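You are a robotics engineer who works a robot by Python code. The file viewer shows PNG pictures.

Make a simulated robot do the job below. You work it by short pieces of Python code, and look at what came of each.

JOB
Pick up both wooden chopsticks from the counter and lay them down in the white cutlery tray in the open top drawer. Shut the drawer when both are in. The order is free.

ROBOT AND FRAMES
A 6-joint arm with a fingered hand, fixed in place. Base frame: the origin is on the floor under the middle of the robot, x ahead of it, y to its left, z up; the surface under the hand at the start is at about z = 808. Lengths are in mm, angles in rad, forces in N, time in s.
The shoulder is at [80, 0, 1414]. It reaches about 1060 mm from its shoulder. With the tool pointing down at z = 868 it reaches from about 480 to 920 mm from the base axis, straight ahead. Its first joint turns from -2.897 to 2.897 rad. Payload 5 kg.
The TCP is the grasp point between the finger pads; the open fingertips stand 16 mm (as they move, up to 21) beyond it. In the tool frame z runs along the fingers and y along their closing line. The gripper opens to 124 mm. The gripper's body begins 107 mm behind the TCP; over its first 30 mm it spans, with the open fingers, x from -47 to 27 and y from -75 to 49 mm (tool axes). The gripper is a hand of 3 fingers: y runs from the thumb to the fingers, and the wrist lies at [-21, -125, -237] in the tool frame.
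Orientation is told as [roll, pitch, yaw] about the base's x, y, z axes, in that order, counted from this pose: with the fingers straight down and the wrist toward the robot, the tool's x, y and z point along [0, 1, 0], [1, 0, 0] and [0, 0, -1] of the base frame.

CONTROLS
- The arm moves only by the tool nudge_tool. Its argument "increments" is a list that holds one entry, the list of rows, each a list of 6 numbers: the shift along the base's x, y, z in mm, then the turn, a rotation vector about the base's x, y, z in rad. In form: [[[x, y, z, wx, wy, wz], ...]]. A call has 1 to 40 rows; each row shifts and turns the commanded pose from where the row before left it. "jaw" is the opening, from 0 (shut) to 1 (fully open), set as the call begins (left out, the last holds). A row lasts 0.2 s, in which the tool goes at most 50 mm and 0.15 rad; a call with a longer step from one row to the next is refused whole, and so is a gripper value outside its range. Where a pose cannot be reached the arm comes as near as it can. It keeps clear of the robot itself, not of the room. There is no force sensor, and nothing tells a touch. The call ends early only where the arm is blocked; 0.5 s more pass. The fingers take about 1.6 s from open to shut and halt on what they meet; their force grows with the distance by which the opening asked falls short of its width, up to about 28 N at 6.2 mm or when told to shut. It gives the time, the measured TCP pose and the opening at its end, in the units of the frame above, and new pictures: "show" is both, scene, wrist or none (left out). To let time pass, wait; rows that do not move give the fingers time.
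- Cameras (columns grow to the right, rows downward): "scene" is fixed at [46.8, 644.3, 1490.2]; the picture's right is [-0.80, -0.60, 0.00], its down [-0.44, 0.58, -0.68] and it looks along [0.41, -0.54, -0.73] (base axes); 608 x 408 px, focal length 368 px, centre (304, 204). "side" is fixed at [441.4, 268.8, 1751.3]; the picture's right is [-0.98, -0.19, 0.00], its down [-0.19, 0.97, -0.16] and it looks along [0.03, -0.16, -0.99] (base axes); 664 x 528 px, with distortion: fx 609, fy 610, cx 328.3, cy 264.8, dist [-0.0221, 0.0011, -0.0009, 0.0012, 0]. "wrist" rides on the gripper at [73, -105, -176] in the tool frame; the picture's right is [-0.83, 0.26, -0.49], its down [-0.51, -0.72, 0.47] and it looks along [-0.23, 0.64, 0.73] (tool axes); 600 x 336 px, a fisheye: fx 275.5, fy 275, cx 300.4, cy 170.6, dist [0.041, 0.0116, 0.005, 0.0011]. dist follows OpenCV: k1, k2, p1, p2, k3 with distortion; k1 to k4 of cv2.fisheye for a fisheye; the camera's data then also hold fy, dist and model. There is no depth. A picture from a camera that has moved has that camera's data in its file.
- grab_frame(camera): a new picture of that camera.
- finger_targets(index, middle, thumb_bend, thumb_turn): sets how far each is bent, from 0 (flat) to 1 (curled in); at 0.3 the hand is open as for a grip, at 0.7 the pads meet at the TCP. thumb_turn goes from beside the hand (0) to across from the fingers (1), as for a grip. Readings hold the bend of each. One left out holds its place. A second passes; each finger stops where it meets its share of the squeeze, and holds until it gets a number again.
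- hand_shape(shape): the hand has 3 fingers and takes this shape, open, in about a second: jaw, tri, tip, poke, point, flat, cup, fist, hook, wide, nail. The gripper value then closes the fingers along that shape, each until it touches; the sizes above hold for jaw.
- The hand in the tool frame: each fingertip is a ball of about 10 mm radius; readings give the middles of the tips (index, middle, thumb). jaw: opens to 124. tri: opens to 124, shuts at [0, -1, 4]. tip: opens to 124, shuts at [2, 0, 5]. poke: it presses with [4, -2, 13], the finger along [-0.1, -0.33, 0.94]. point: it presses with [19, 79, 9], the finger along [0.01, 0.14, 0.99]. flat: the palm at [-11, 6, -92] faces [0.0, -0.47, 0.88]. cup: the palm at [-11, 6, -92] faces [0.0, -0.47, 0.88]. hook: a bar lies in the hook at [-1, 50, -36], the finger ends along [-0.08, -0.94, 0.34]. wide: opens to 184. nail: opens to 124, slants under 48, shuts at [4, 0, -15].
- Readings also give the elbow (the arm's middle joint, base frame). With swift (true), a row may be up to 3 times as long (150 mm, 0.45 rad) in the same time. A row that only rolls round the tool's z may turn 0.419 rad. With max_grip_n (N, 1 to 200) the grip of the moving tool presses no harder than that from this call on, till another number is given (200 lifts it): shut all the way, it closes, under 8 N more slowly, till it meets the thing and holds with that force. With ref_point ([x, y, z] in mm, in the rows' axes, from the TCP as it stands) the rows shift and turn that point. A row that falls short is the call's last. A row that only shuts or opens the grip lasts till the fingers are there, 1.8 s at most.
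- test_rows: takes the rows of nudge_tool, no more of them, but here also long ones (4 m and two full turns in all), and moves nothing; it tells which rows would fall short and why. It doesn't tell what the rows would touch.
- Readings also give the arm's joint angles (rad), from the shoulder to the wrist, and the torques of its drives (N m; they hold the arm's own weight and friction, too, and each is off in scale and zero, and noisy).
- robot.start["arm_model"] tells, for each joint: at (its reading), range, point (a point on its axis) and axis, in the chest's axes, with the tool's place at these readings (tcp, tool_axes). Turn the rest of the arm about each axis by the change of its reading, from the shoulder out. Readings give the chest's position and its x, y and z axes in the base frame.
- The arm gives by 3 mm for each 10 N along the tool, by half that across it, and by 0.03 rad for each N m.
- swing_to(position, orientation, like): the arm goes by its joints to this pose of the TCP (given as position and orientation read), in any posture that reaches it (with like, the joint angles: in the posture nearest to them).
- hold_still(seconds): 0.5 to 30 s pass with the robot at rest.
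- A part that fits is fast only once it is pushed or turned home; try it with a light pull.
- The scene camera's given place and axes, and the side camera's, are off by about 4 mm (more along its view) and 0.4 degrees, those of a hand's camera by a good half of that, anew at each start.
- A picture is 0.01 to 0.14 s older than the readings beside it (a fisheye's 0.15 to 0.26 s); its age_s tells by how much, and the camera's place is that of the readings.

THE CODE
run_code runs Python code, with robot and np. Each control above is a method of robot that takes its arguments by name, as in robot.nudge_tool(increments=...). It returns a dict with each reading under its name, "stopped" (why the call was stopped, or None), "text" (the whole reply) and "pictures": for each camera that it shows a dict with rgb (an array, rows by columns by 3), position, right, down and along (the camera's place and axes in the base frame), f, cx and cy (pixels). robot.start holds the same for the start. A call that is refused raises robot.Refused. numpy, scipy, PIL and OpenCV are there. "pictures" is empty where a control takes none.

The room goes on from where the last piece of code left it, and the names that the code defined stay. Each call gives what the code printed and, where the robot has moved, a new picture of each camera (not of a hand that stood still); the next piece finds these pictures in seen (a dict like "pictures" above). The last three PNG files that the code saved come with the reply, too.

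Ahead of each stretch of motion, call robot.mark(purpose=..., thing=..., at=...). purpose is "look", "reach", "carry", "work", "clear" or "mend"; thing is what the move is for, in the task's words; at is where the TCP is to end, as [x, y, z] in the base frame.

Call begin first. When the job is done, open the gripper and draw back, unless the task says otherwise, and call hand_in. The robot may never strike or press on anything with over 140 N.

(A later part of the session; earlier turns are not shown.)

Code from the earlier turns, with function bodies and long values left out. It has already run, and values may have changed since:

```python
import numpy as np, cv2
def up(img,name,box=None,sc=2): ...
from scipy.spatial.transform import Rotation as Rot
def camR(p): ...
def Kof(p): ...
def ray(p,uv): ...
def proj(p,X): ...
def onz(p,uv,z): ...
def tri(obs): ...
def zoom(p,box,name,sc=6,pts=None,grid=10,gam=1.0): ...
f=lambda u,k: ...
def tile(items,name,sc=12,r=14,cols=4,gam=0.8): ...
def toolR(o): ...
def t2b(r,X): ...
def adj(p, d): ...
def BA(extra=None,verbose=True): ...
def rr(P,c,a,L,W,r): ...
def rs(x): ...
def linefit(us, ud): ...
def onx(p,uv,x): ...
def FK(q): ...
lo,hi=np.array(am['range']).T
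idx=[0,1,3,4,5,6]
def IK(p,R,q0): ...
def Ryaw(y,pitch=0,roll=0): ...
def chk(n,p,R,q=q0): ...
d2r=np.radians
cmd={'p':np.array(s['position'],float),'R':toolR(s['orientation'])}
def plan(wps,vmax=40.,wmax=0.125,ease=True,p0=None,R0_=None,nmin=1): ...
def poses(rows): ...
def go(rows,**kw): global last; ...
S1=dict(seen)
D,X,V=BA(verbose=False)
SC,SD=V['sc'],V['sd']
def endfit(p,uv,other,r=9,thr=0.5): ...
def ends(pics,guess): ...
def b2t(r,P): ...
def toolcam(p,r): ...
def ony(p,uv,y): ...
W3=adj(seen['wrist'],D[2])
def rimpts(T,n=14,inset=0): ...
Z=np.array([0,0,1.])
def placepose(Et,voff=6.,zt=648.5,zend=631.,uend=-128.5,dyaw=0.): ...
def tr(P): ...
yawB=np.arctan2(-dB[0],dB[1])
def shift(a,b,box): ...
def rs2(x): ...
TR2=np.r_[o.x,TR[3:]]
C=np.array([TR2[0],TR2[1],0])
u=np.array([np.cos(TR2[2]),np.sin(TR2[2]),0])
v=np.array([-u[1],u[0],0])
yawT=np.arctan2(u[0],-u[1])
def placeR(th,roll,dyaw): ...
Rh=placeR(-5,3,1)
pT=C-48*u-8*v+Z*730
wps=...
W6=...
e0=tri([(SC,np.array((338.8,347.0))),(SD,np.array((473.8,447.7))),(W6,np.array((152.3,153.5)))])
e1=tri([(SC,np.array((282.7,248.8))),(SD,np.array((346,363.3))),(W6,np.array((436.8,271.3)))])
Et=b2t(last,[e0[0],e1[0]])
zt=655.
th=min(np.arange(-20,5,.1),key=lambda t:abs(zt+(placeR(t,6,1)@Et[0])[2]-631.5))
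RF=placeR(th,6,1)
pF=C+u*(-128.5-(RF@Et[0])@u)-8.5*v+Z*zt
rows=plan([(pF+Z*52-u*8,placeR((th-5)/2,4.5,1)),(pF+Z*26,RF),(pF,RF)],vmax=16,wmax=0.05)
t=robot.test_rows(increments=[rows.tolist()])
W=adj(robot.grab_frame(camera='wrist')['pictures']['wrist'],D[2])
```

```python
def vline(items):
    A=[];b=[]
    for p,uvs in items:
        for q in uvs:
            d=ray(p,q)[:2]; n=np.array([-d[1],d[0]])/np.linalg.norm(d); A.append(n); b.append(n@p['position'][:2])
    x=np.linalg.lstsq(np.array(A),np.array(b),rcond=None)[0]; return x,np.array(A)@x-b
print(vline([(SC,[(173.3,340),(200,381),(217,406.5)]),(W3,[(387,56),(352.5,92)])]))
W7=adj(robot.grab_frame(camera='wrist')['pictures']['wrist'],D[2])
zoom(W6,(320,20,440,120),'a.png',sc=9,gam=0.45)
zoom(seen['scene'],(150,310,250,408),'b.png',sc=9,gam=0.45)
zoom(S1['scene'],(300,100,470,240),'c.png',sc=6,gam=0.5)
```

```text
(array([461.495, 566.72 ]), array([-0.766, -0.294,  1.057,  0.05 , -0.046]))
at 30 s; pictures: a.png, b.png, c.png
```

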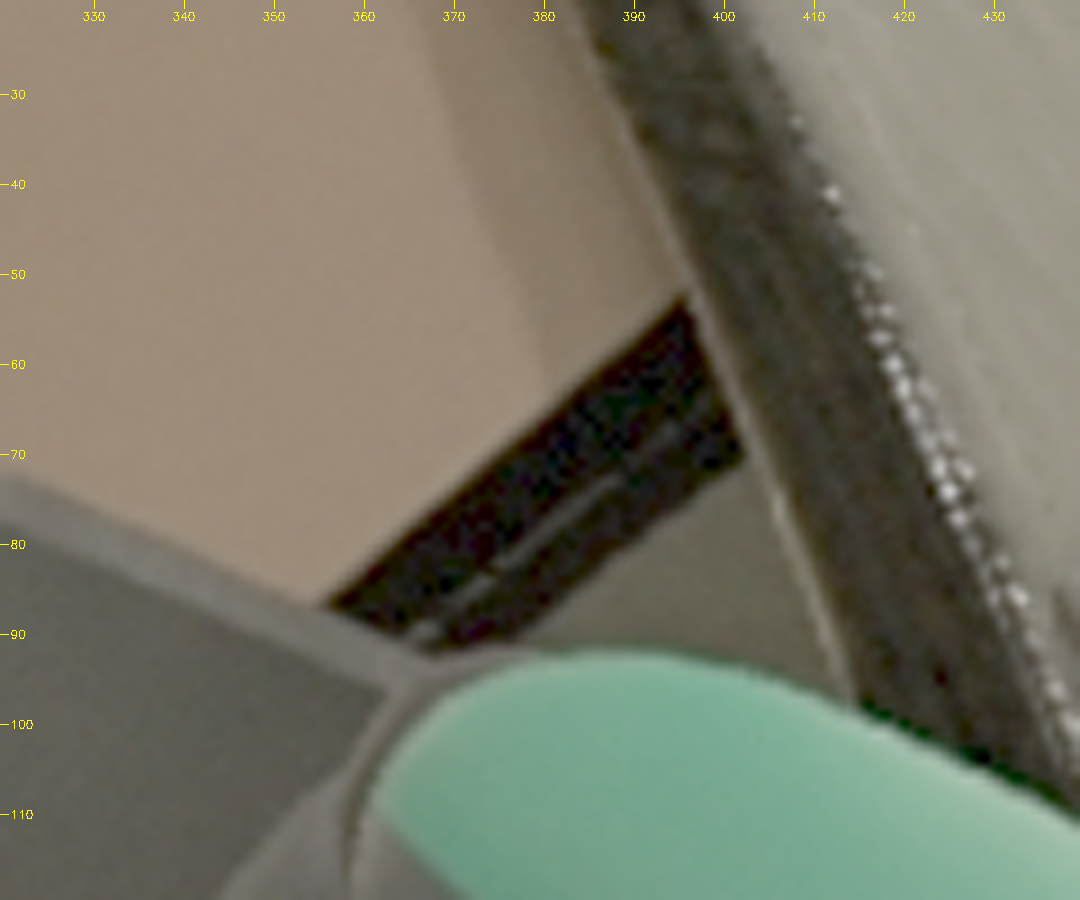

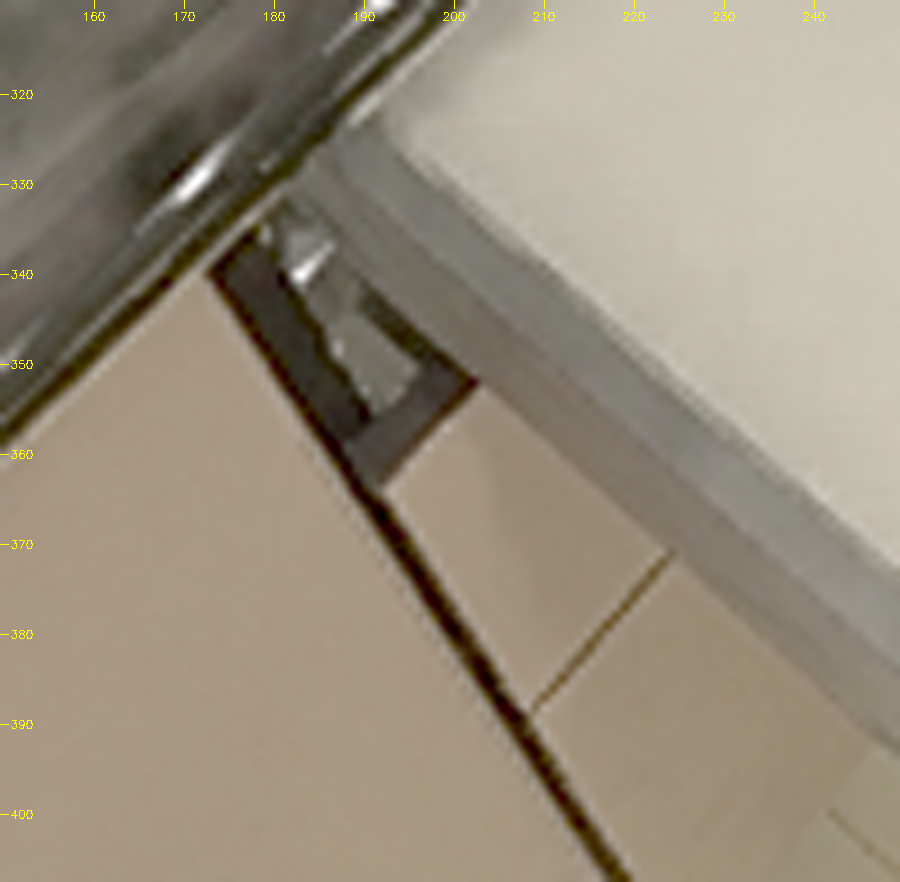

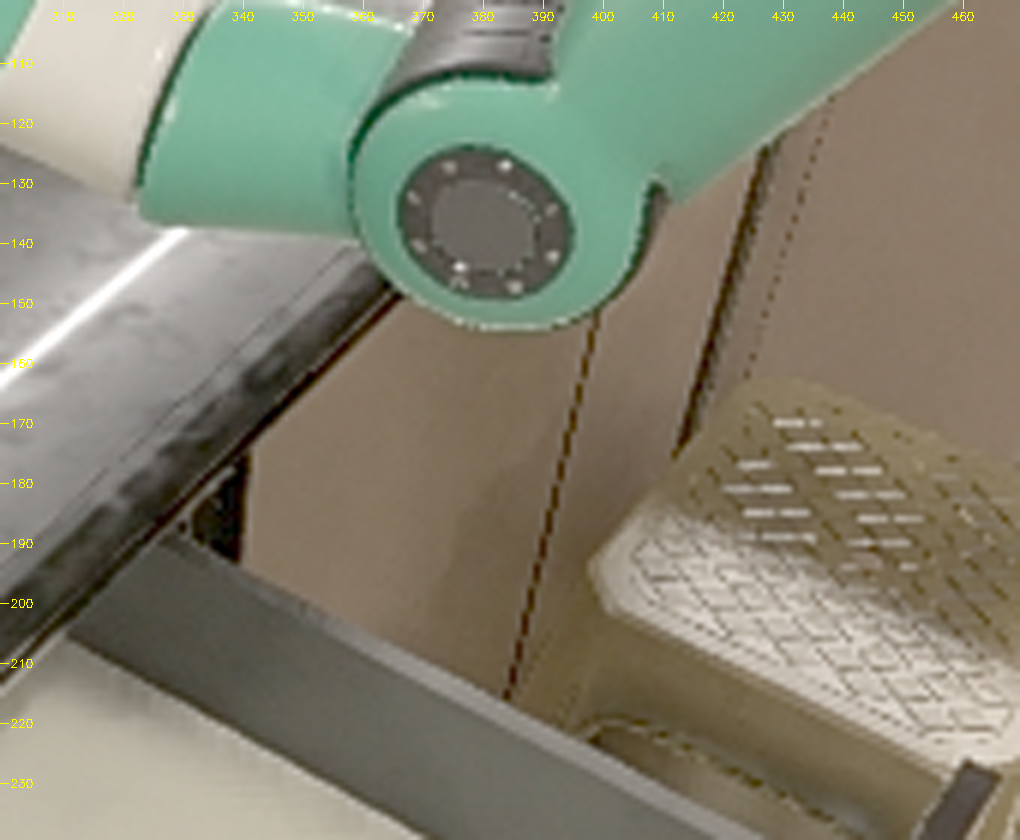

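```python
print('counter underside',[np.round(onx(W3,q,441)) for q in [(360,2),(387,56),(409,93)]])
def seg(a,b,ra,rb,n=5): return [list(np.array(a)*(1-t)+np.array(b)*t)+[ra*(1-t)+rb*t] for t in np.linspace(0,1,n)]
fing=np.array(seg([5.6,15.7,-14.4],[7,31,-22],10,10,2)+seg([7,31,-22],[9,51,-46],10,11,3)+seg([9,51,-46],[10,42,-95],11,13)
   +seg([-12,-4,-57],[-13,5,-42],10,10,2)+seg([-13,5,-42],[-15,37,-43],10,11,3)+seg([-15,37,-43],[-17,42,-95],11,13)
   +seg([3,-16,-15],[3,-41,-25],11,12,2)+seg([3,-41,-25],[4,-53,-62],12,14,3)+seg([4,-53,-62],[8,-30,-115],16,22,3))
body=np.array(seg([8,35,-105],[0,-60,-160],20,30)+seg([-18,35,-105],[-25,-60,-160],20,30)+seg([-21,-80,-180],[-21,-125,-237],42,55,3)+seg([73,-105,-176],[20,-90,-190],25,12,3))
def Rpush(yaw,pitch): return Rot.from_rotvec([0,-d2r(pitch),0]).as_matrix()@Ryaw(d2r(yaw))
def pushpose(R,xp,y,z):
    P=fing[:,:3]@R.T; i=np.argmax(P[:,0]+fing[:,3]); c=P[i]+[fing[i,3],0,0]
    return np.array([xp,y,z])-c,i
def boxd(P,lo_,hi_):
    return np.linalg.norm(np.maximum(np.maximum(np.array(lo_)-P[:,:3],P[:,:3]-np.array(hi_)),0),axis=1)-P[:,3]
def spheres(p,R,q):
    _,_,pts=FK(q); H=np.r_[fing,body].copy(); H[:,:3]=H[:,:3]@R.T+p
    A=np.array(seg(pts[1],pts[3],65,60,6)+seg(pts[3],pts[5],60,48,7)); return H,A
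def cold(P): return (np.linalg.norm(P[:,:2]-[-133,0],axis=1)-62-P[:,3])[P[:,2]<1300].min()
qn=np.array(last['joint angles'])
for y in (380,):
  for yaw in (0,20,40,60):
    for pitch in (30,40,50):
        R=Rpush(yaw,pitch); q=qn.copy(); out=[];qs=[];cl=[]
        for xp in (461,380,300,220,140,60):
            p,i=pushpose(R,xp,y,715); q,e=IK(p,R,q); qs.append(q); H,A=spheres(p,R,q)
            cl.append((e,boxd(np.r_[H,A],[440,-1000,778],[1100,1500,812]).min(),cold(np.r_[H,A]),boxd(np.r_[H[len(fing):],A],[xp,-60,615],[xp+18,560,782]).min()))
        cl=np.array(cl); qs=np.array(qs)
        print(y,yaw,pitch,'touch',i,'err %.0f counter %.0f column %.0f panel %.0f'%(cl[:,0].max(),*cl[:,1:].min(0)),'q start',np.round(qs[-1][idx],2),'end',np.round(qs[0][idx],2),'margin',np.round(np.minimum(qs-lo,hi-qs)[:,idx].min(),2),'min|q6|',np.round(np.abs(qs[:,5]).min(),2))
```

```text
counter underside [array([441., 696., 781.]), array([441., 543., 776.]), array([441., 465., 781.])]
380 0 30 touch 4 err 0 counter 19 column 44 panel 34 q start [-2.24  0.31  0.67 -0.84 -1.83  2.4 ] end [-1.24  0.06  1.01 -1.34 -1.1   1.94] margin 0.17 min|q6| 1.1
380 0 40 touch 4 err 14 counter 29 column 40 panel 41 q start [-2.26  0.5   0.2  -0.88 -1.77  2.6 ] end [-1.26  0.16  0.73 -1.58 -1.19  2.22] margin 0.17 min|q6| 1.19
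380 0 50 touch 1 err 25 counter 14 column 39 panel 51 q start [-2.27  0.5   0.2  -0.96 -1.9   2.58] end [-1.28  0.22  0.58 -1.74 -1.32  2.35] margin 0.11 min|q6| 1.32
380 20 30 touch 4 err 0 counter 9 column 39 panel 26 q start [-2.3   0.1   1.   -0.96 -1.78  2.03] end [-1.12 -0.08  1.2  -1.4  -0.81  1.61] margin 0.23 min|q6| 0.81
380 20 40 touch 1 err 0 counter 3 column 38 panel 34 q start [-2.31  0.17  0.88 -1.07 -1.87  2.01] end [-1.17 -0.05  1.14 -1.62 -0.91  1.76] margin 0.14 min|q6| 0.91
380 20 50 touch 1 err 0 counter 13 column 32 panel 46 q start [-2.33  0.36  0.41 -1.1  -1.88  2.2 ] end [-1.2   0.03  0.9  -1.88 -1.06  2.  ] margin 0.13 min|q6| 1.06
380 40 30 touch 14 err 0 counter 3 column 44 panel 22 q start [-2.28 -0.02  1.21 -1.03 -1.61  1.66] end [-1.01 -0.11  1.3  -1.27 -0.52  1.14] margin 0.4 min|q6| 0.52
380 40 40 touch 14 err 0 counter 13 column 40 panel 31 q start [-2.31  0.07  0.99 -1.13 -1.68  1.71] end [-1.06 -0.08  1.15 -1.72 -0.61  1.53] margin 0.33 min|q6| 0.61
380 40 50 touch 1 err 0 counter 8 column 33 panel 41 q start [-2.36  0.09  0.93 -1.22 -1.8   1.68] end [-1.07 -0.1   1.14 -1.97 -0.73  1.68] margin 0.2 min|q6| 0.73
380 60 30 touch 14 err 0 counter 1 column 49 panel 21 q start [-2.26 -0.17  1.42 -1.02 -1.41  1.31] end [-0.85 -0.15  1.4  -0.54 -0.3   0.08] margin 0.59 min|q6| 0.3
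380 60 40 touch 14 err 0 counter 12 column 43 panel 30 q start [-2.31 -0.1   1.27 -1.13 -1.51  1.33] end [-0.9  -0.14  1.31 -1.42 -0.27  0.88] margin 0.5 min|q6| 0.27
380 60 50 touch 0 err 0 counter 0 column 39 panel 42 q start [-2.33 -0.07  1.26 -1.24 -1.63  1.23] end [-0.96 -0.16  1.34 -1.77 -0.38  1.14] margin 0.38 min|q6| 0.38
at 30 s; pictures: none, as the robot has not moved
```

```python
RP=Rpush(10,33); yc,zc=385,712
pPre,i=pushpose(RP,62,yc,zc); pEnd,_=pushpose(RP,461.5,yc,zc); print(pPre,pEnd,i)
p0=cmd['p'].copy()
wps=[(p0+Z*48,cmd['R']),([280,325,790],Rpush(50,8)),([165,362,826],Rpush(30,20)),([45,378,815],Rpush(15,30)),(pPre+[0,0,65],RP),(pPre,RP)]
rowsP=plan(wps,vmax=38,wmax=0.12)
def report(rows,q,xp=84):
    for p,R in poses(rows):
        q2,e=IK(p,R,q); H,A=spheres(p,R,q2); S=np.r_[H,A]
        print(np.round(p),'err %.0f dq %.2f counter %.0f column %.0f panel %.0f handle %.0f wall %.0f'%(e,np.abs(q2-q).max(),boxd(S,[440,-1000,778],[1100,1500,812]).min(),cold(S),boxd(S,[xp,-60,615],[xp+18,560,782]).min(),boxd(S,[xp-32,178,685],[xp,322,712]).min(),boxd(S,[xp,499,615],[500,535,702]).min()),np.round(q2[idx],2)); q=q2
    return q
qP=report(rowsP,qn)
print(len(rowsP),robot.test_rows(increments=[rowsP.tolist()])['text'])
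allrows=np.r_[rowsP,[np.r_[pEnd-pPre,0,0,0]]]
print(robot.test_rows(increments=[allrows.tolist()])['text'])
q,e=IK(pEnd,RP,qP); H,A=spheres(pEnd,RP,q); print(e,boxd(np.r_[H,A],[440,-1000,778],[1100,1500,812]).min())
```

```text
[ 35.242 367.281 646.918] [434.742 367.281 646.918] 4
[336. 294. 666.] err 0 dq 0.03 counter 63 column 51 panel 96 handle 153 wall 138 [-0.81 -0.26  1.7   0.05 -0.89 -0.39]
[336. 294. 692.] err 0 dq 0.08 counter 62 column 49 panel 111 handle 173 wall 140 [-0.81 -0.28  1.78  0.05 -0.95 -0.38]
[331. 297. 728.] err 0 dq 0.11 counter 69 column 46 panel 129 handle 196 wall 150 [-0.83 -0.3   1.9   0.03 -1.02 -0.33]
[313. 307. 758.] err 0 dq 0.19 counter 88 column 48 panel 136 handle 202 wall 161 [-0.91 -0.35  1.99 -0.05 -1.   -0.13]
[292. 319. 781.] err 0 dq 0.26 counter 109 column 61 panel 141 handle 188 wall 171 [-1.04 -0.4   2.06 -0.2  -0.98  0.13]
[265. 331. 799.] err 0 dq 0.34 counter 139 column 77 panel 119 handle 170 wall 176 [-1.23 -0.42  2.1  -0.43 -1.03  0.47]
[234. 343. 812.] err 0 dq 0.32 counter 174 column 89 panel 94 handle 151 wall 179 [-1.47 -0.41  2.11 -0.67 -1.18  0.8 ]
[201. 353. 822.] err 0 dq 0.23 counter 212 column 94 panel 67 handle 134 wall 180 [-1.69 -0.35  2.07 -0.84 -1.39  1.03]
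[166. 362. 826.] err 0 dq 0.20 counter 250 column 86 panel 47 handle 120 wall 178 [-1.87 -0.28  1.99 -0.96 -1.59  1.2 ]
[129. 368. 825.] err 0 dq 0.16 counter 288 column 75 panel 39 handle 113 wall 175 [-2.01 -0.2   1.89 -1.03 -1.74  1.34]
[ 93. 373. 823.] err 0 dq 0.13 counter 324 column 64 panel 38 handle 111 wall 171 [-2.12 -0.12  1.78 -1.08 -1.87  1.46]
[ 56. 377. 819.] err 0 dq 0.14 counter 361 column 55 panel 50 handle 114 wall 168 [-2.21 -0.03  1.64 -1.11 -1.98  1.57]
[ 40. 375. 794.] err 7 dq 0.17 counter 375 column 48 panel 41 handle 96 wall 155 [-2.24  0.03  1.47 -1.1  -2.01  1.74]
[ 37. 371. 757.] err 2 dq 0.16 counter 376 column 44 panel 26 handle 67 wall 138 [-2.26  0.07  1.31 -1.05 -2.01  1.88]
[ 35. 367. 721.] err 0 dq 0.17 counter 378 column 43 panel 22 handle 50 wall 125 [-2.27  0.12  1.14 -1.01 -1.97  2.01]
[ 35. 367. 684.] err 0 dq 0.19 counter 379 column 43 panel 22 handle 35 wall 115 [-2.27  0.17  0.96 -0.97 -1.9   2.13]
[ 35. 367. 658.] err 0 dq 0.16 counter 382 column 41 panel 22 handle 27 wall 110 [-2.27  0.23  0.79 -0.94 -1.84  2.22]
[ 35. 367. 647.] err 0 dq 0.09 counter 384 column 41 panel 22 handle 27 wall 108 [-2.27  0.26  0.7  -0.93 -1.8   2.26]
18 would fall short: row 13 (row 13: joint 5 at its end (1 is at the shoulder); short by 10.0 mm and 0.035 rad; another posture of the arm reaches the last pose)
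fingertips at the last pose, as now bent (base frame): [[40.0, 375.0, 665.0], [3.0, 354.0, 693.0], [13.0, 367.0, 651.0]]
would fall short: row 13 (row 13: joint 5 at its end (1 is at the shoulder); short by 10.0 mm and 0.035 rad; another posture of the arm reaches the last pose)
fingertips at the last pose, as now bent (base frame): [[439.0, 375.0, 665.0], [403.0, 354.0, 693.0], [413.0, 367.0, 651.0]]
5.233484527087718e-13 18.264642373444737
at 30 s; pictures: scene, wrist, side
```

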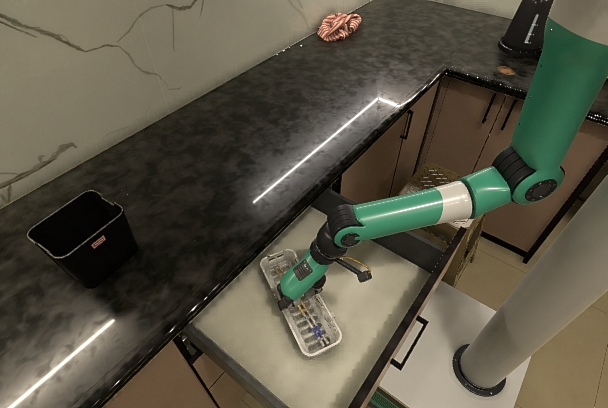

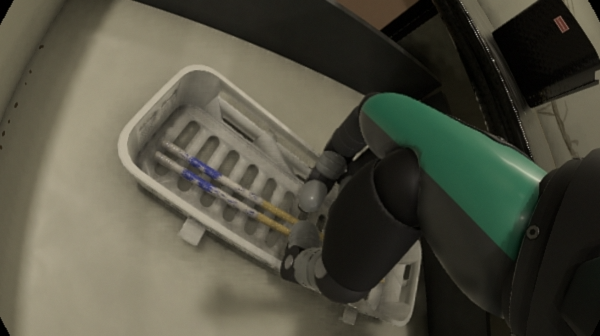

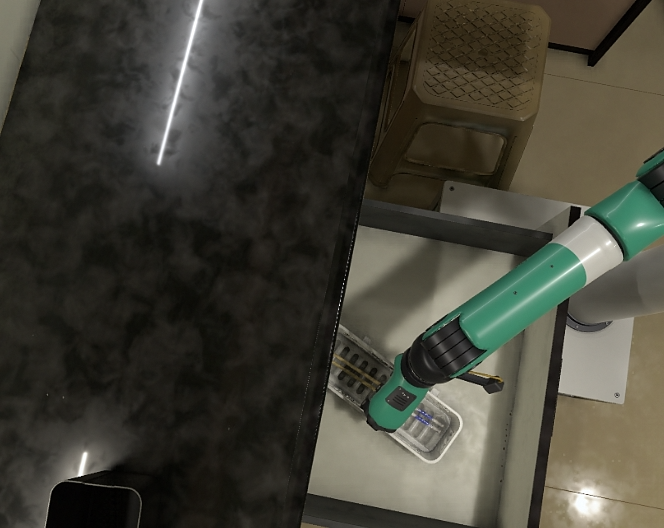

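```python
wps=[(p0+Z*48,cmd['R']),([280,325,788],Rpush(52,3)),([165,362,824],Rpush(36,10)),([40,374,812],Rpush(23,17)),(pPre+[-8,0,70],Rpush(15,26)),(pPre,RP)]
rowsP=plan(wps,vmax=34,wmax=0.11)
qP=report(rowsP,qn)
allrows=np.r_[rowsP,[np.r_[pEnd-pPre,0,0,0]]]
t=robot.test_rows(increments=[allrows.tolist()]); print(len(rowsP),t['text'])
```

```text
[336. 294. 665.] err 0 dq 0.03 counter 63 column 51 panel 96 handle 153 wall 138 [-0.81 -0.26  1.7   0.05 -0.88 -0.39]
[336. 294. 688.] err 0 dq 0.07 counter 62 column 49 panel 108 handle 169 wall 140 [-0.81 -0.27  1.77  0.05 -0.94 -0.38]
[333. 295. 720.] err 0 dq 0.10 counter 65 column 47 panel 127 handle 193 wall 147 [-0.82 -0.29  1.87  0.05 -1.02 -0.36]
[320. 304. 748.] err 0 dq 0.12 counter 80 column 45 panel 139 handle 208 wall 156 [-0.86 -0.33  1.96  0.03 -1.03 -0.24]
[300. 315. 771.] err 0 dq 0.18 counter 98 column 50 panel 149 handle 195 wall 166 [-0.93 -0.37  2.03 -0.03 -1.02 -0.06]
[277. 327. 790.] err 0 dq 0.24 counter 122 column 62 panel 135 handle 180 wall 172 [-1.05 -0.39  2.09 -0.15 -1.03  0.17]
[249. 338. 804.] err 0 dq 0.27 counter 151 column 76 panel 112 handle 164 wall 174 [-1.22 -0.4   2.13 -0.32 -1.1   0.44]
[221. 348. 815.] err 0 dq 0.25 counter 182 column 86 panel 88 handle 149 wall 175 [-1.41 -0.39  2.14 -0.5  -1.21  0.69]
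[190. 357. 822.] err 0 dq 0.21 counter 215 column 93 panel 67 handle 135 wall 176 [-1.6  -0.36  2.12 -0.65 -1.35  0.89]
[158. 363. 824.] err 0 dq 0.17 counter 248 column 91 panel 51 handle 124 wall 174 [-1.76 -0.31  2.08 -0.75 -1.49  1.06]
[126. 367. 823.] err 0 dq 0.13 counter 280 column 85 panel 42 handle 119 wall 172 [-1.9  -0.27  2.03 -0.82 -1.61  1.19]
[ 94. 370. 821.] err 0 dq 0.11 counter 312 column 76 panel 40 handle 117 wall 169 [-2.01 -0.21  1.97 -0.86 -1.72  1.3 ]
[ 62. 373. 818.] err 0 dq 0.11 counter 335 column 65 panel 45 handle 114 wall 166 [-2.11 -0.15  1.89 -0.9  -1.82  1.41]
[ 37. 374. 808.] err 0 dq 0.13 counter 348 column 56 panel 48 handle 110 wall 163 [-2.19 -0.08  1.77 -0.94 -1.91  1.53]
[ 31. 371. 776.] err 0 dq 0.16 counter 358 column 52 panel 33 handle 84 wall 146 [-2.23 -0.04  1.61 -0.96 -1.92  1.67]
[ 28. 368. 744.] err 0 dq 0.16 counter 368 column 49 panel 26 handle 63 wall 132 [-2.25 -0.    1.45 -0.96 -1.91  1.79]
[ 27. 367. 711.] err 0 dq 0.19 counter 380 column 44 panel 24 handle 51 wall 121 [-2.26  0.06  1.26 -0.95 -1.89  1.93]
[ 30. 367. 679.] err 0 dq 0.24 counter 382 column 43 panel 25 handle 35 wall 113 [-2.27  0.14  1.03 -0.94 -1.86  2.08]
[ 33. 367. 656.] err 0 dq 0.21 counter 383 column 41 panel 23 handle 27 wall 109 [-2.27  0.22  0.82 -0.93 -1.83  2.2 ]
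[ 35. 367. 647.] err 0 dq 0.11 counter 384 column 41 panel 22 handle 27 wall 108 [-2.27  0.26  0.7  -0.93 -1.8   2.26]
20 every row is in reach
fingertips at the last pose, as now bent (base frame): [[439.0, 375.0, 666.0], [403.0, 354.0, 693.0], [413.0, 367.0, 651.0]]
at 30 s; pictures: scene, wrist, side
```

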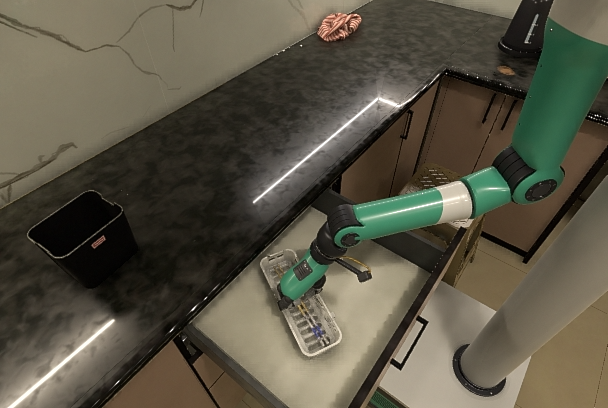

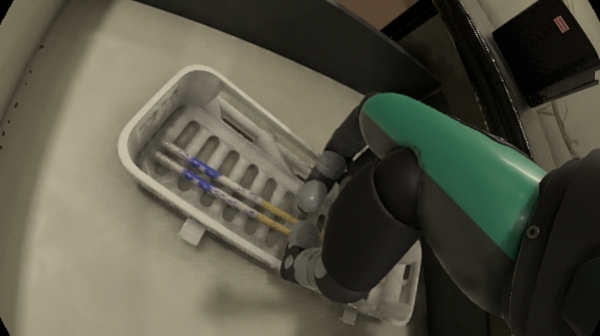

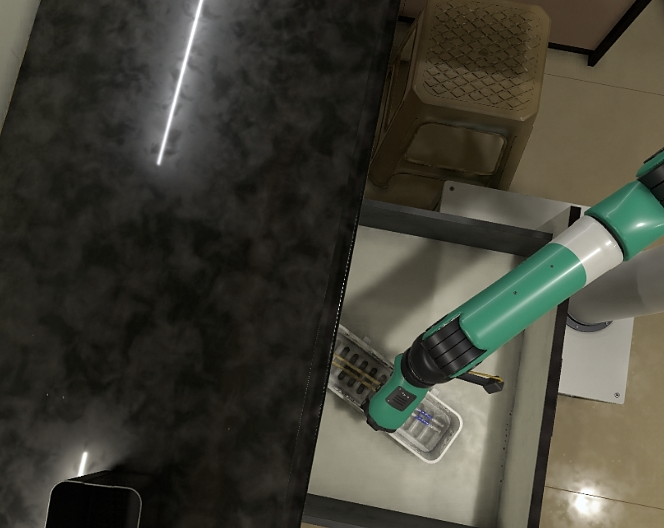

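```python
robot.mark(purpose='reach',thing='front of the open top drawer',at=[float(x) for x in pPre])
r=go(rowsP,max_grip_n=200)
S8={c:robot.grab_frame(camera=c)['pictures'][c] for c in ('scene','side','wrist')}
zoom(S8['side'],(320,310,480,475),'a.png',sc=5,gam=0.9,pts=proj(SD,rimpts(TR2)))
up(S8['wrist']['rgb'],'b.png',sc=2)
```

```text
clock: 34.8
position: [35.4, 367.9, 647.3]
orientation: [-0.115, -0.571, 0.209]
grip_width: 9.8
shape: nail
bend: [0.73, 0.93, 0.5, 1.0]
fingertips: [[5.6, 14.8, -14.8], [-11.5, -4.2, -56.8], [3.2, -15.9, -15.3]]
joint angles: [-2.271, 0.258, 0.0, 0.709, -0.934, -1.806, 2.257]
joint torques: [0.1, 15.95, 0.37, 6.71, -1.31, -1.43, 0.14]
elbow: [-13.5, 108.9, 1022.4]
joints allow a turn about the tool's z of: [0.349, -4.538]
chest position: [-0.4, 0.4, 1413.6]
chest axes: [[1.0, 0.0001, -0.0001], [-0.0001, 1.0, 0.0], [0.0001, 0.0, 1.0]]
cmd [ 35.242 367.281 646.918] [-0.112 -0.566  0.207] stopped None
at 35 s; pictures: scene, wrist, side, a.png, b.png
```

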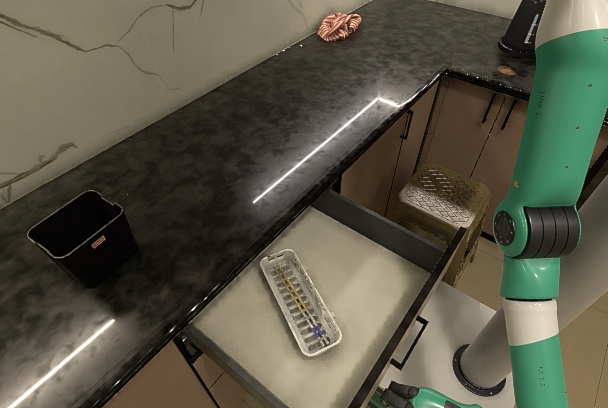

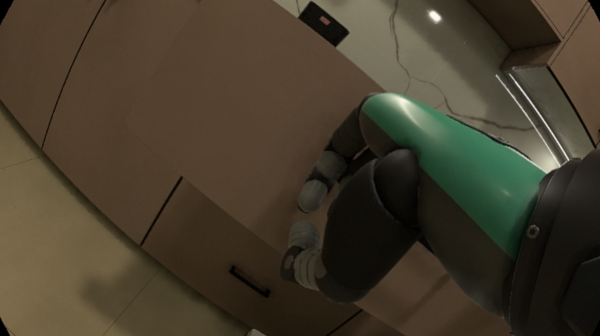

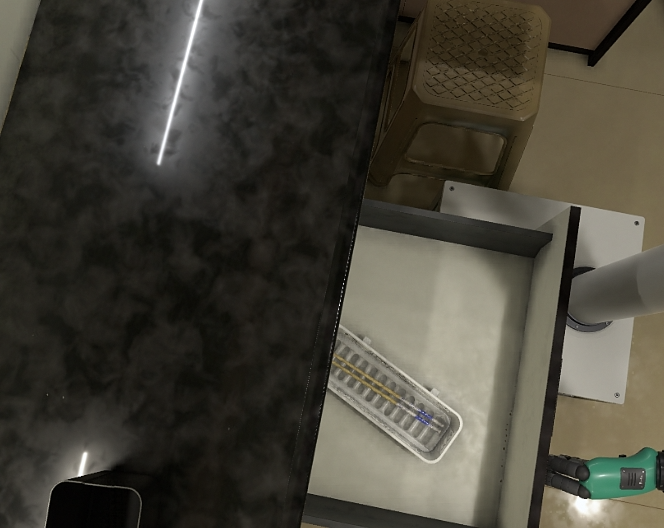

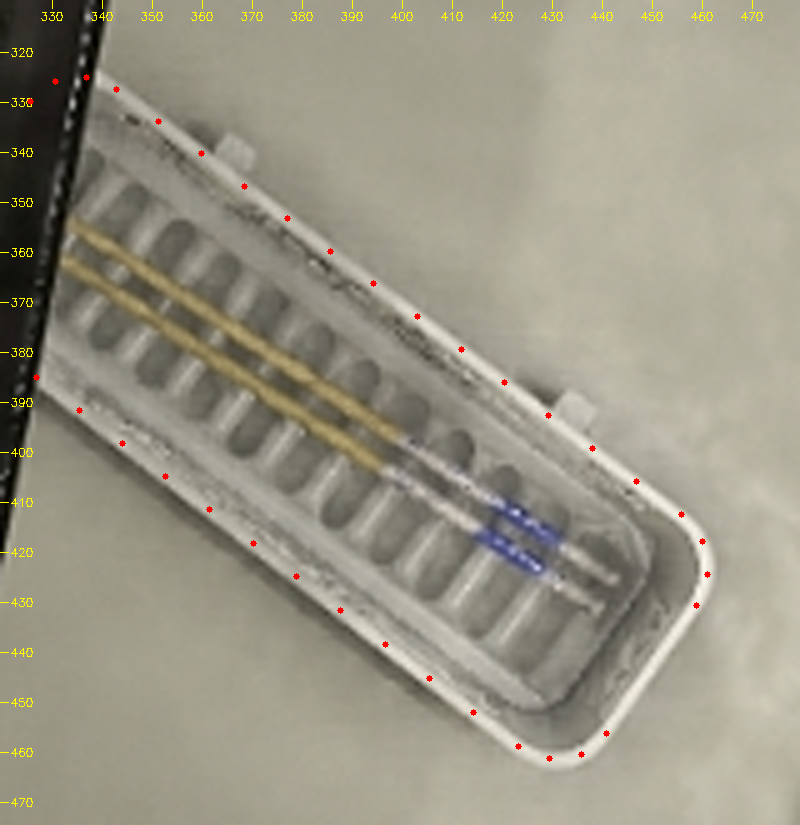

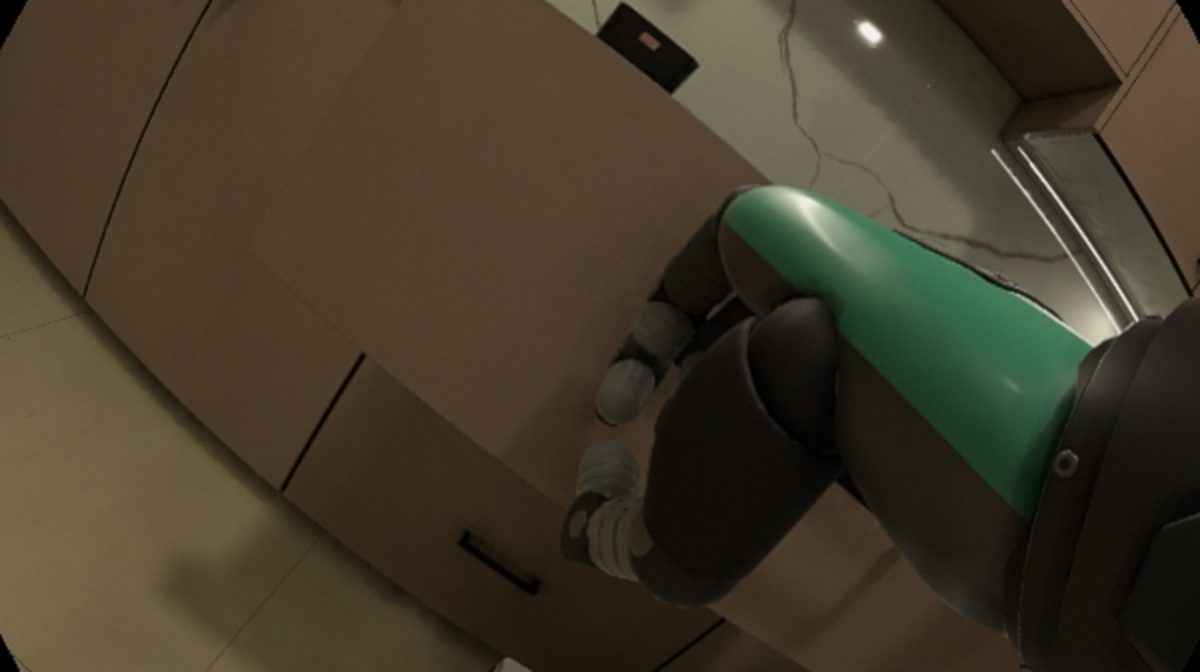

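```python
robot.mark(purpose='work',thing='open top drawer',at=[float(x) for x in pEnd])
steps=[6,9,8,9,13,17]+[21]*13+[16,9,5]
print(sum(steps),cmd['p'][0]+sum(steps))
r=go([[d,0,0,0,0,0] for d in steps])
S9={c:robot.grab_frame(camera=c)['pictures'][c] for c in ('scene','side','wrist')}
zoom(S9['side'],(290,330,480,528),'a.png',sc=5,gam=0.6)
zoom(S9['scene'],(140,260,340,408),'b.png',sc=6,gam=0.6)
```

```text
365 400.2417049984447
clock: 39.6
position: [400.0, 365.8, 645.7]
orientation: [-0.12, -0.575, 0.215]
grip_width: 11.1
shape: nail
bend: [0.73, 0.93, 0.5, 1.0]
fingertips: [[5.6, 14.8, -14.8], [-11.5, -4.2, -56.8], [3.2, -15.9, -15.3]]
joint angles: [-1.3, -0.005, 0.0, 1.049, -1.44, -1.075, 1.89]
joint torques: [2.11, 12.76, 0.08, 9.68, -1.74, -1.22, 0.26]
elbow: [89.7, 36.7, 995.6]
joints allow a turn about the tool's z of: [1.396, -0.698]
chest position: [-0.5, 0.4, 1413.6]
chest axes: [[1.0, 0.0001, 0.0001], [-0.0001, 1.0, 0.0], [-0.0001, 0.0, 1.0]]
cmd [400.242 367.281 646.918] [-0.112 -0.566  0.207] stopped None
at 40 s; pictures: scene, wrist, side, a.png, b.png
```

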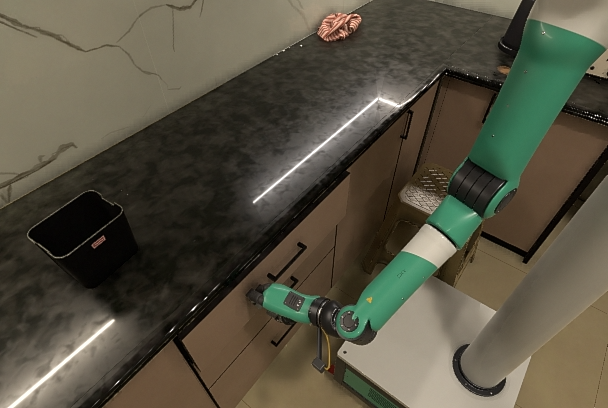

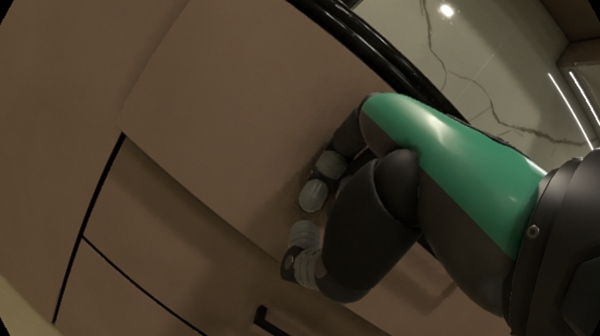

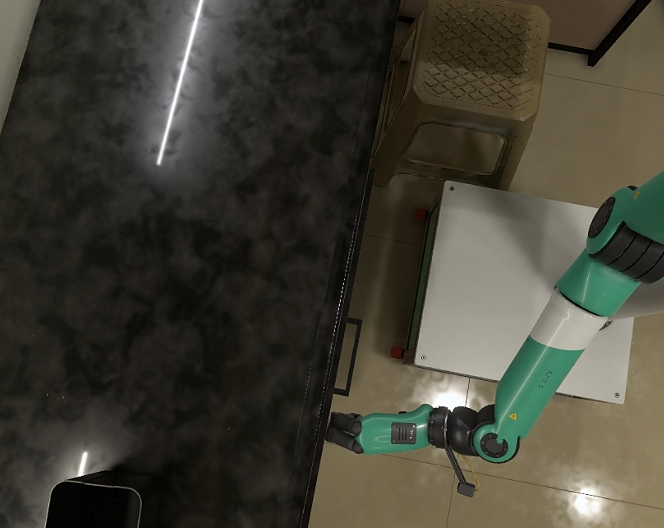

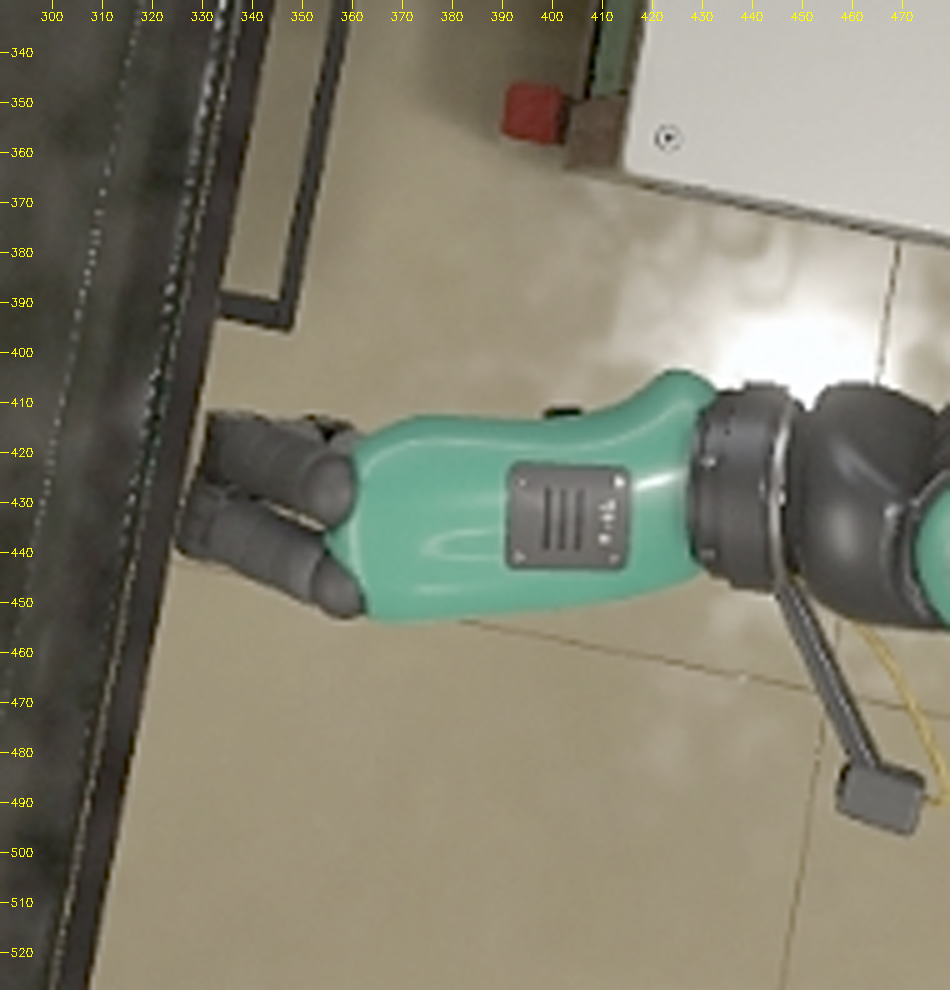

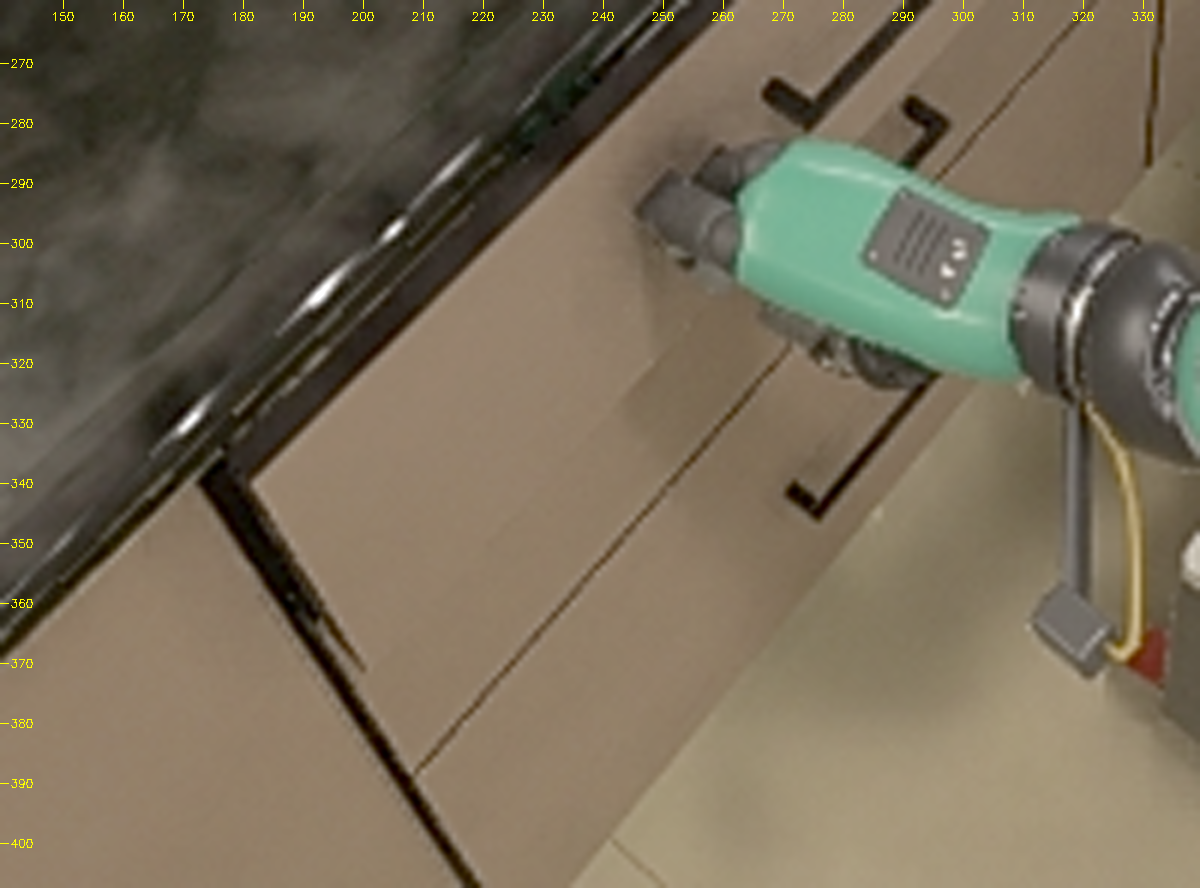

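```python
print('panel top edge side',[np.round(onz(SD,q,780),1) for q in [(342.5,332),(332.5,392),(307.5,526)]])
print('panel top edge scene',[np.round(onz(SC,q,780),1) for q in [(181,340),(260,261.3)]])
print('panel side edge',vline([(SC,[(181,340),(200,371)]),(adj(S9['wrist'],D[2]),[(118,125),(188,2)])]))
print('handle',tri([(SD,np.array((348,395.3))),(SC,np.array((274.5,281)))]))
zoom(S9['side'],(325,300,385,410),'a.png',sc=10,gam=0.6)
zoom(S9['wrist'],(40,0,300,336),'b.png',sc=3,gam=0.5)
```

```text
panel top edge side [array([433.4, 215.7, 780. ]), array([431.1, 310.8, 780. ]), array([430., 515., 780.])]
panel top edge scene [array([427.1, 562.5, 780. ]), array([428.8, 329.4, 780. ])]
panel side edge (array([432.042, 561.258]), array([-0.157,  0.112,  2.068, -2.036]))
handle (array([403.547, 314.684, 699.661]), [array([-0.1,  0.1]), array([0.1, 0. ])])
at 40 s; pictures: a.png, b.png
```

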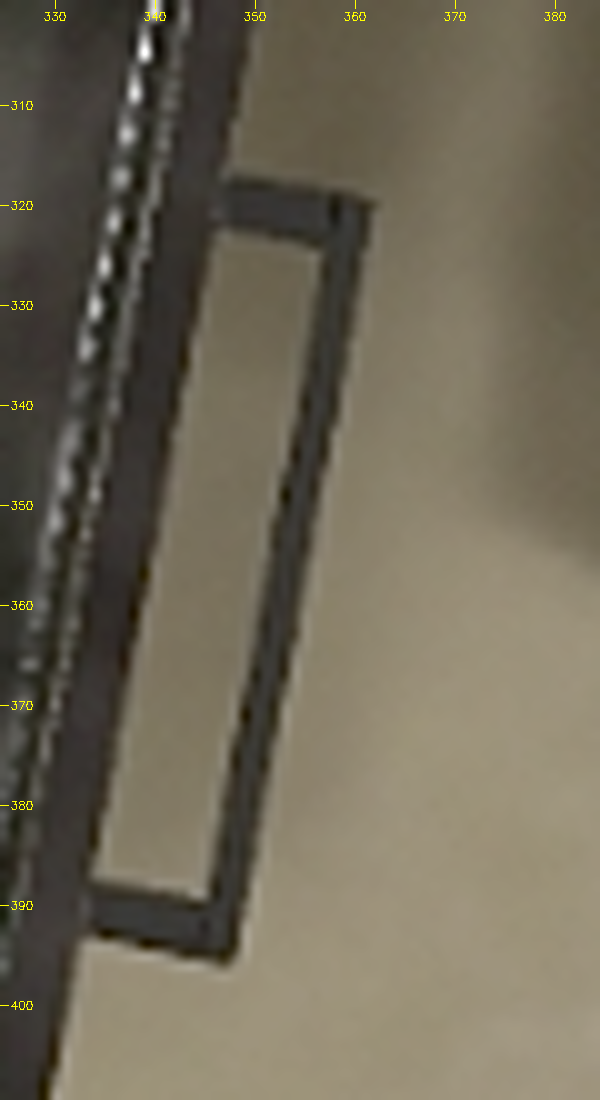

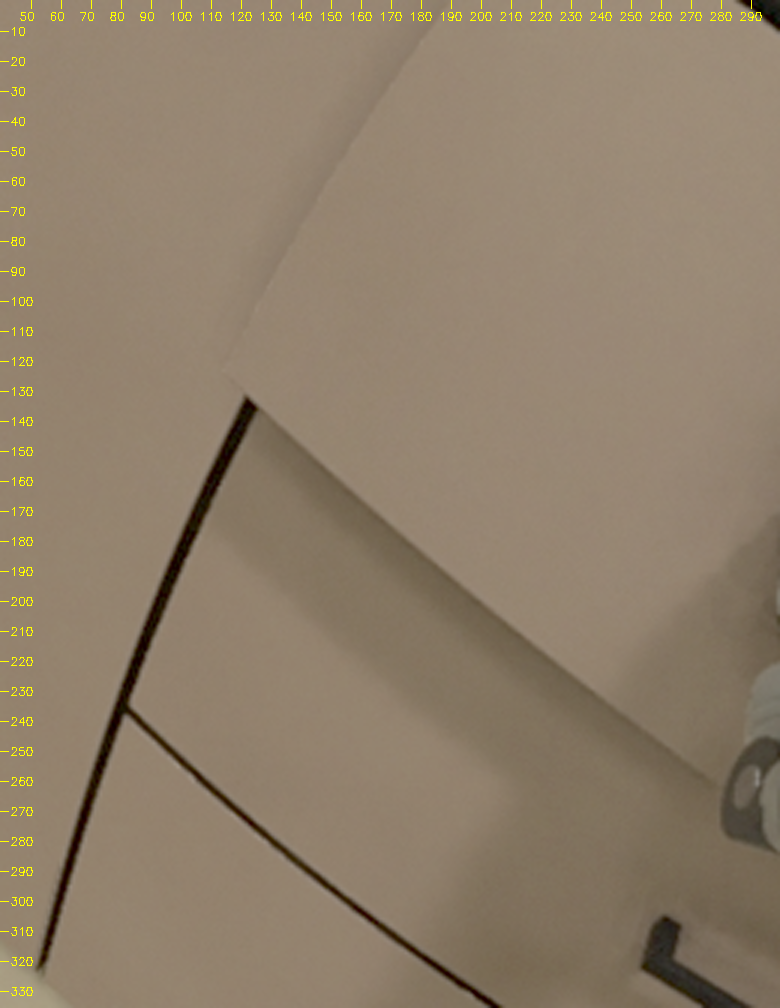

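```python
r=go([[d,0,0,0,0,0] for d in (6,10,8,5,3.5,2)])
S10={c:robot.grab_frame(camera=c)['pictures'][c] for c in ('scene','side','wrist')}
zoom(S10['side'],(290,290,420,480),'a.png',sc=5,gam=0.6)
zoom(S10['scene'],(140,260,340,408),'b.png',sc=6,gam=0.6)
zoom(S10['wrist'],(20,0,300,336),'c.png',sc=3,gam=0.5)
```

```text
clock: 41.3
position: [433.3, 367.0, 647.0]
orientation: [-0.121, -0.575, 0.216]
grip_width: 10.5
shape: nail
bend: [0.74, 0.93, 0.5, 1.0]
fingertips: [[5.3, 13.6, -14.9], [-11.5, -4.2, -56.8], [3.2, -15.9, -15.3]]
joint angles: [-1.206, 0.021, 0.0, 1.019, -1.484, -0.995, 1.883]
joint torques: [1.5, 13.8, 0.34, 9.68, -1.52, -1.23, 0.23]
elbow: [98.7, 44.1, 999.7]
joints allow a turn about the tool's z of: [1.396, -0.698]
chest position: [-0.5, 0.4, 1413.6]
chest axes: [[1.0, 0.0001, 0.0001], [-0.0001, 1.0, 0.0], [-0.0001, 0.0, 1.0]]
cmd [434.742 367.281 646.918] [-0.112 -0.566  0.207] stopped None
at 41 s; pictures: scene, wrist, side, a.png, b.png, c.png
```

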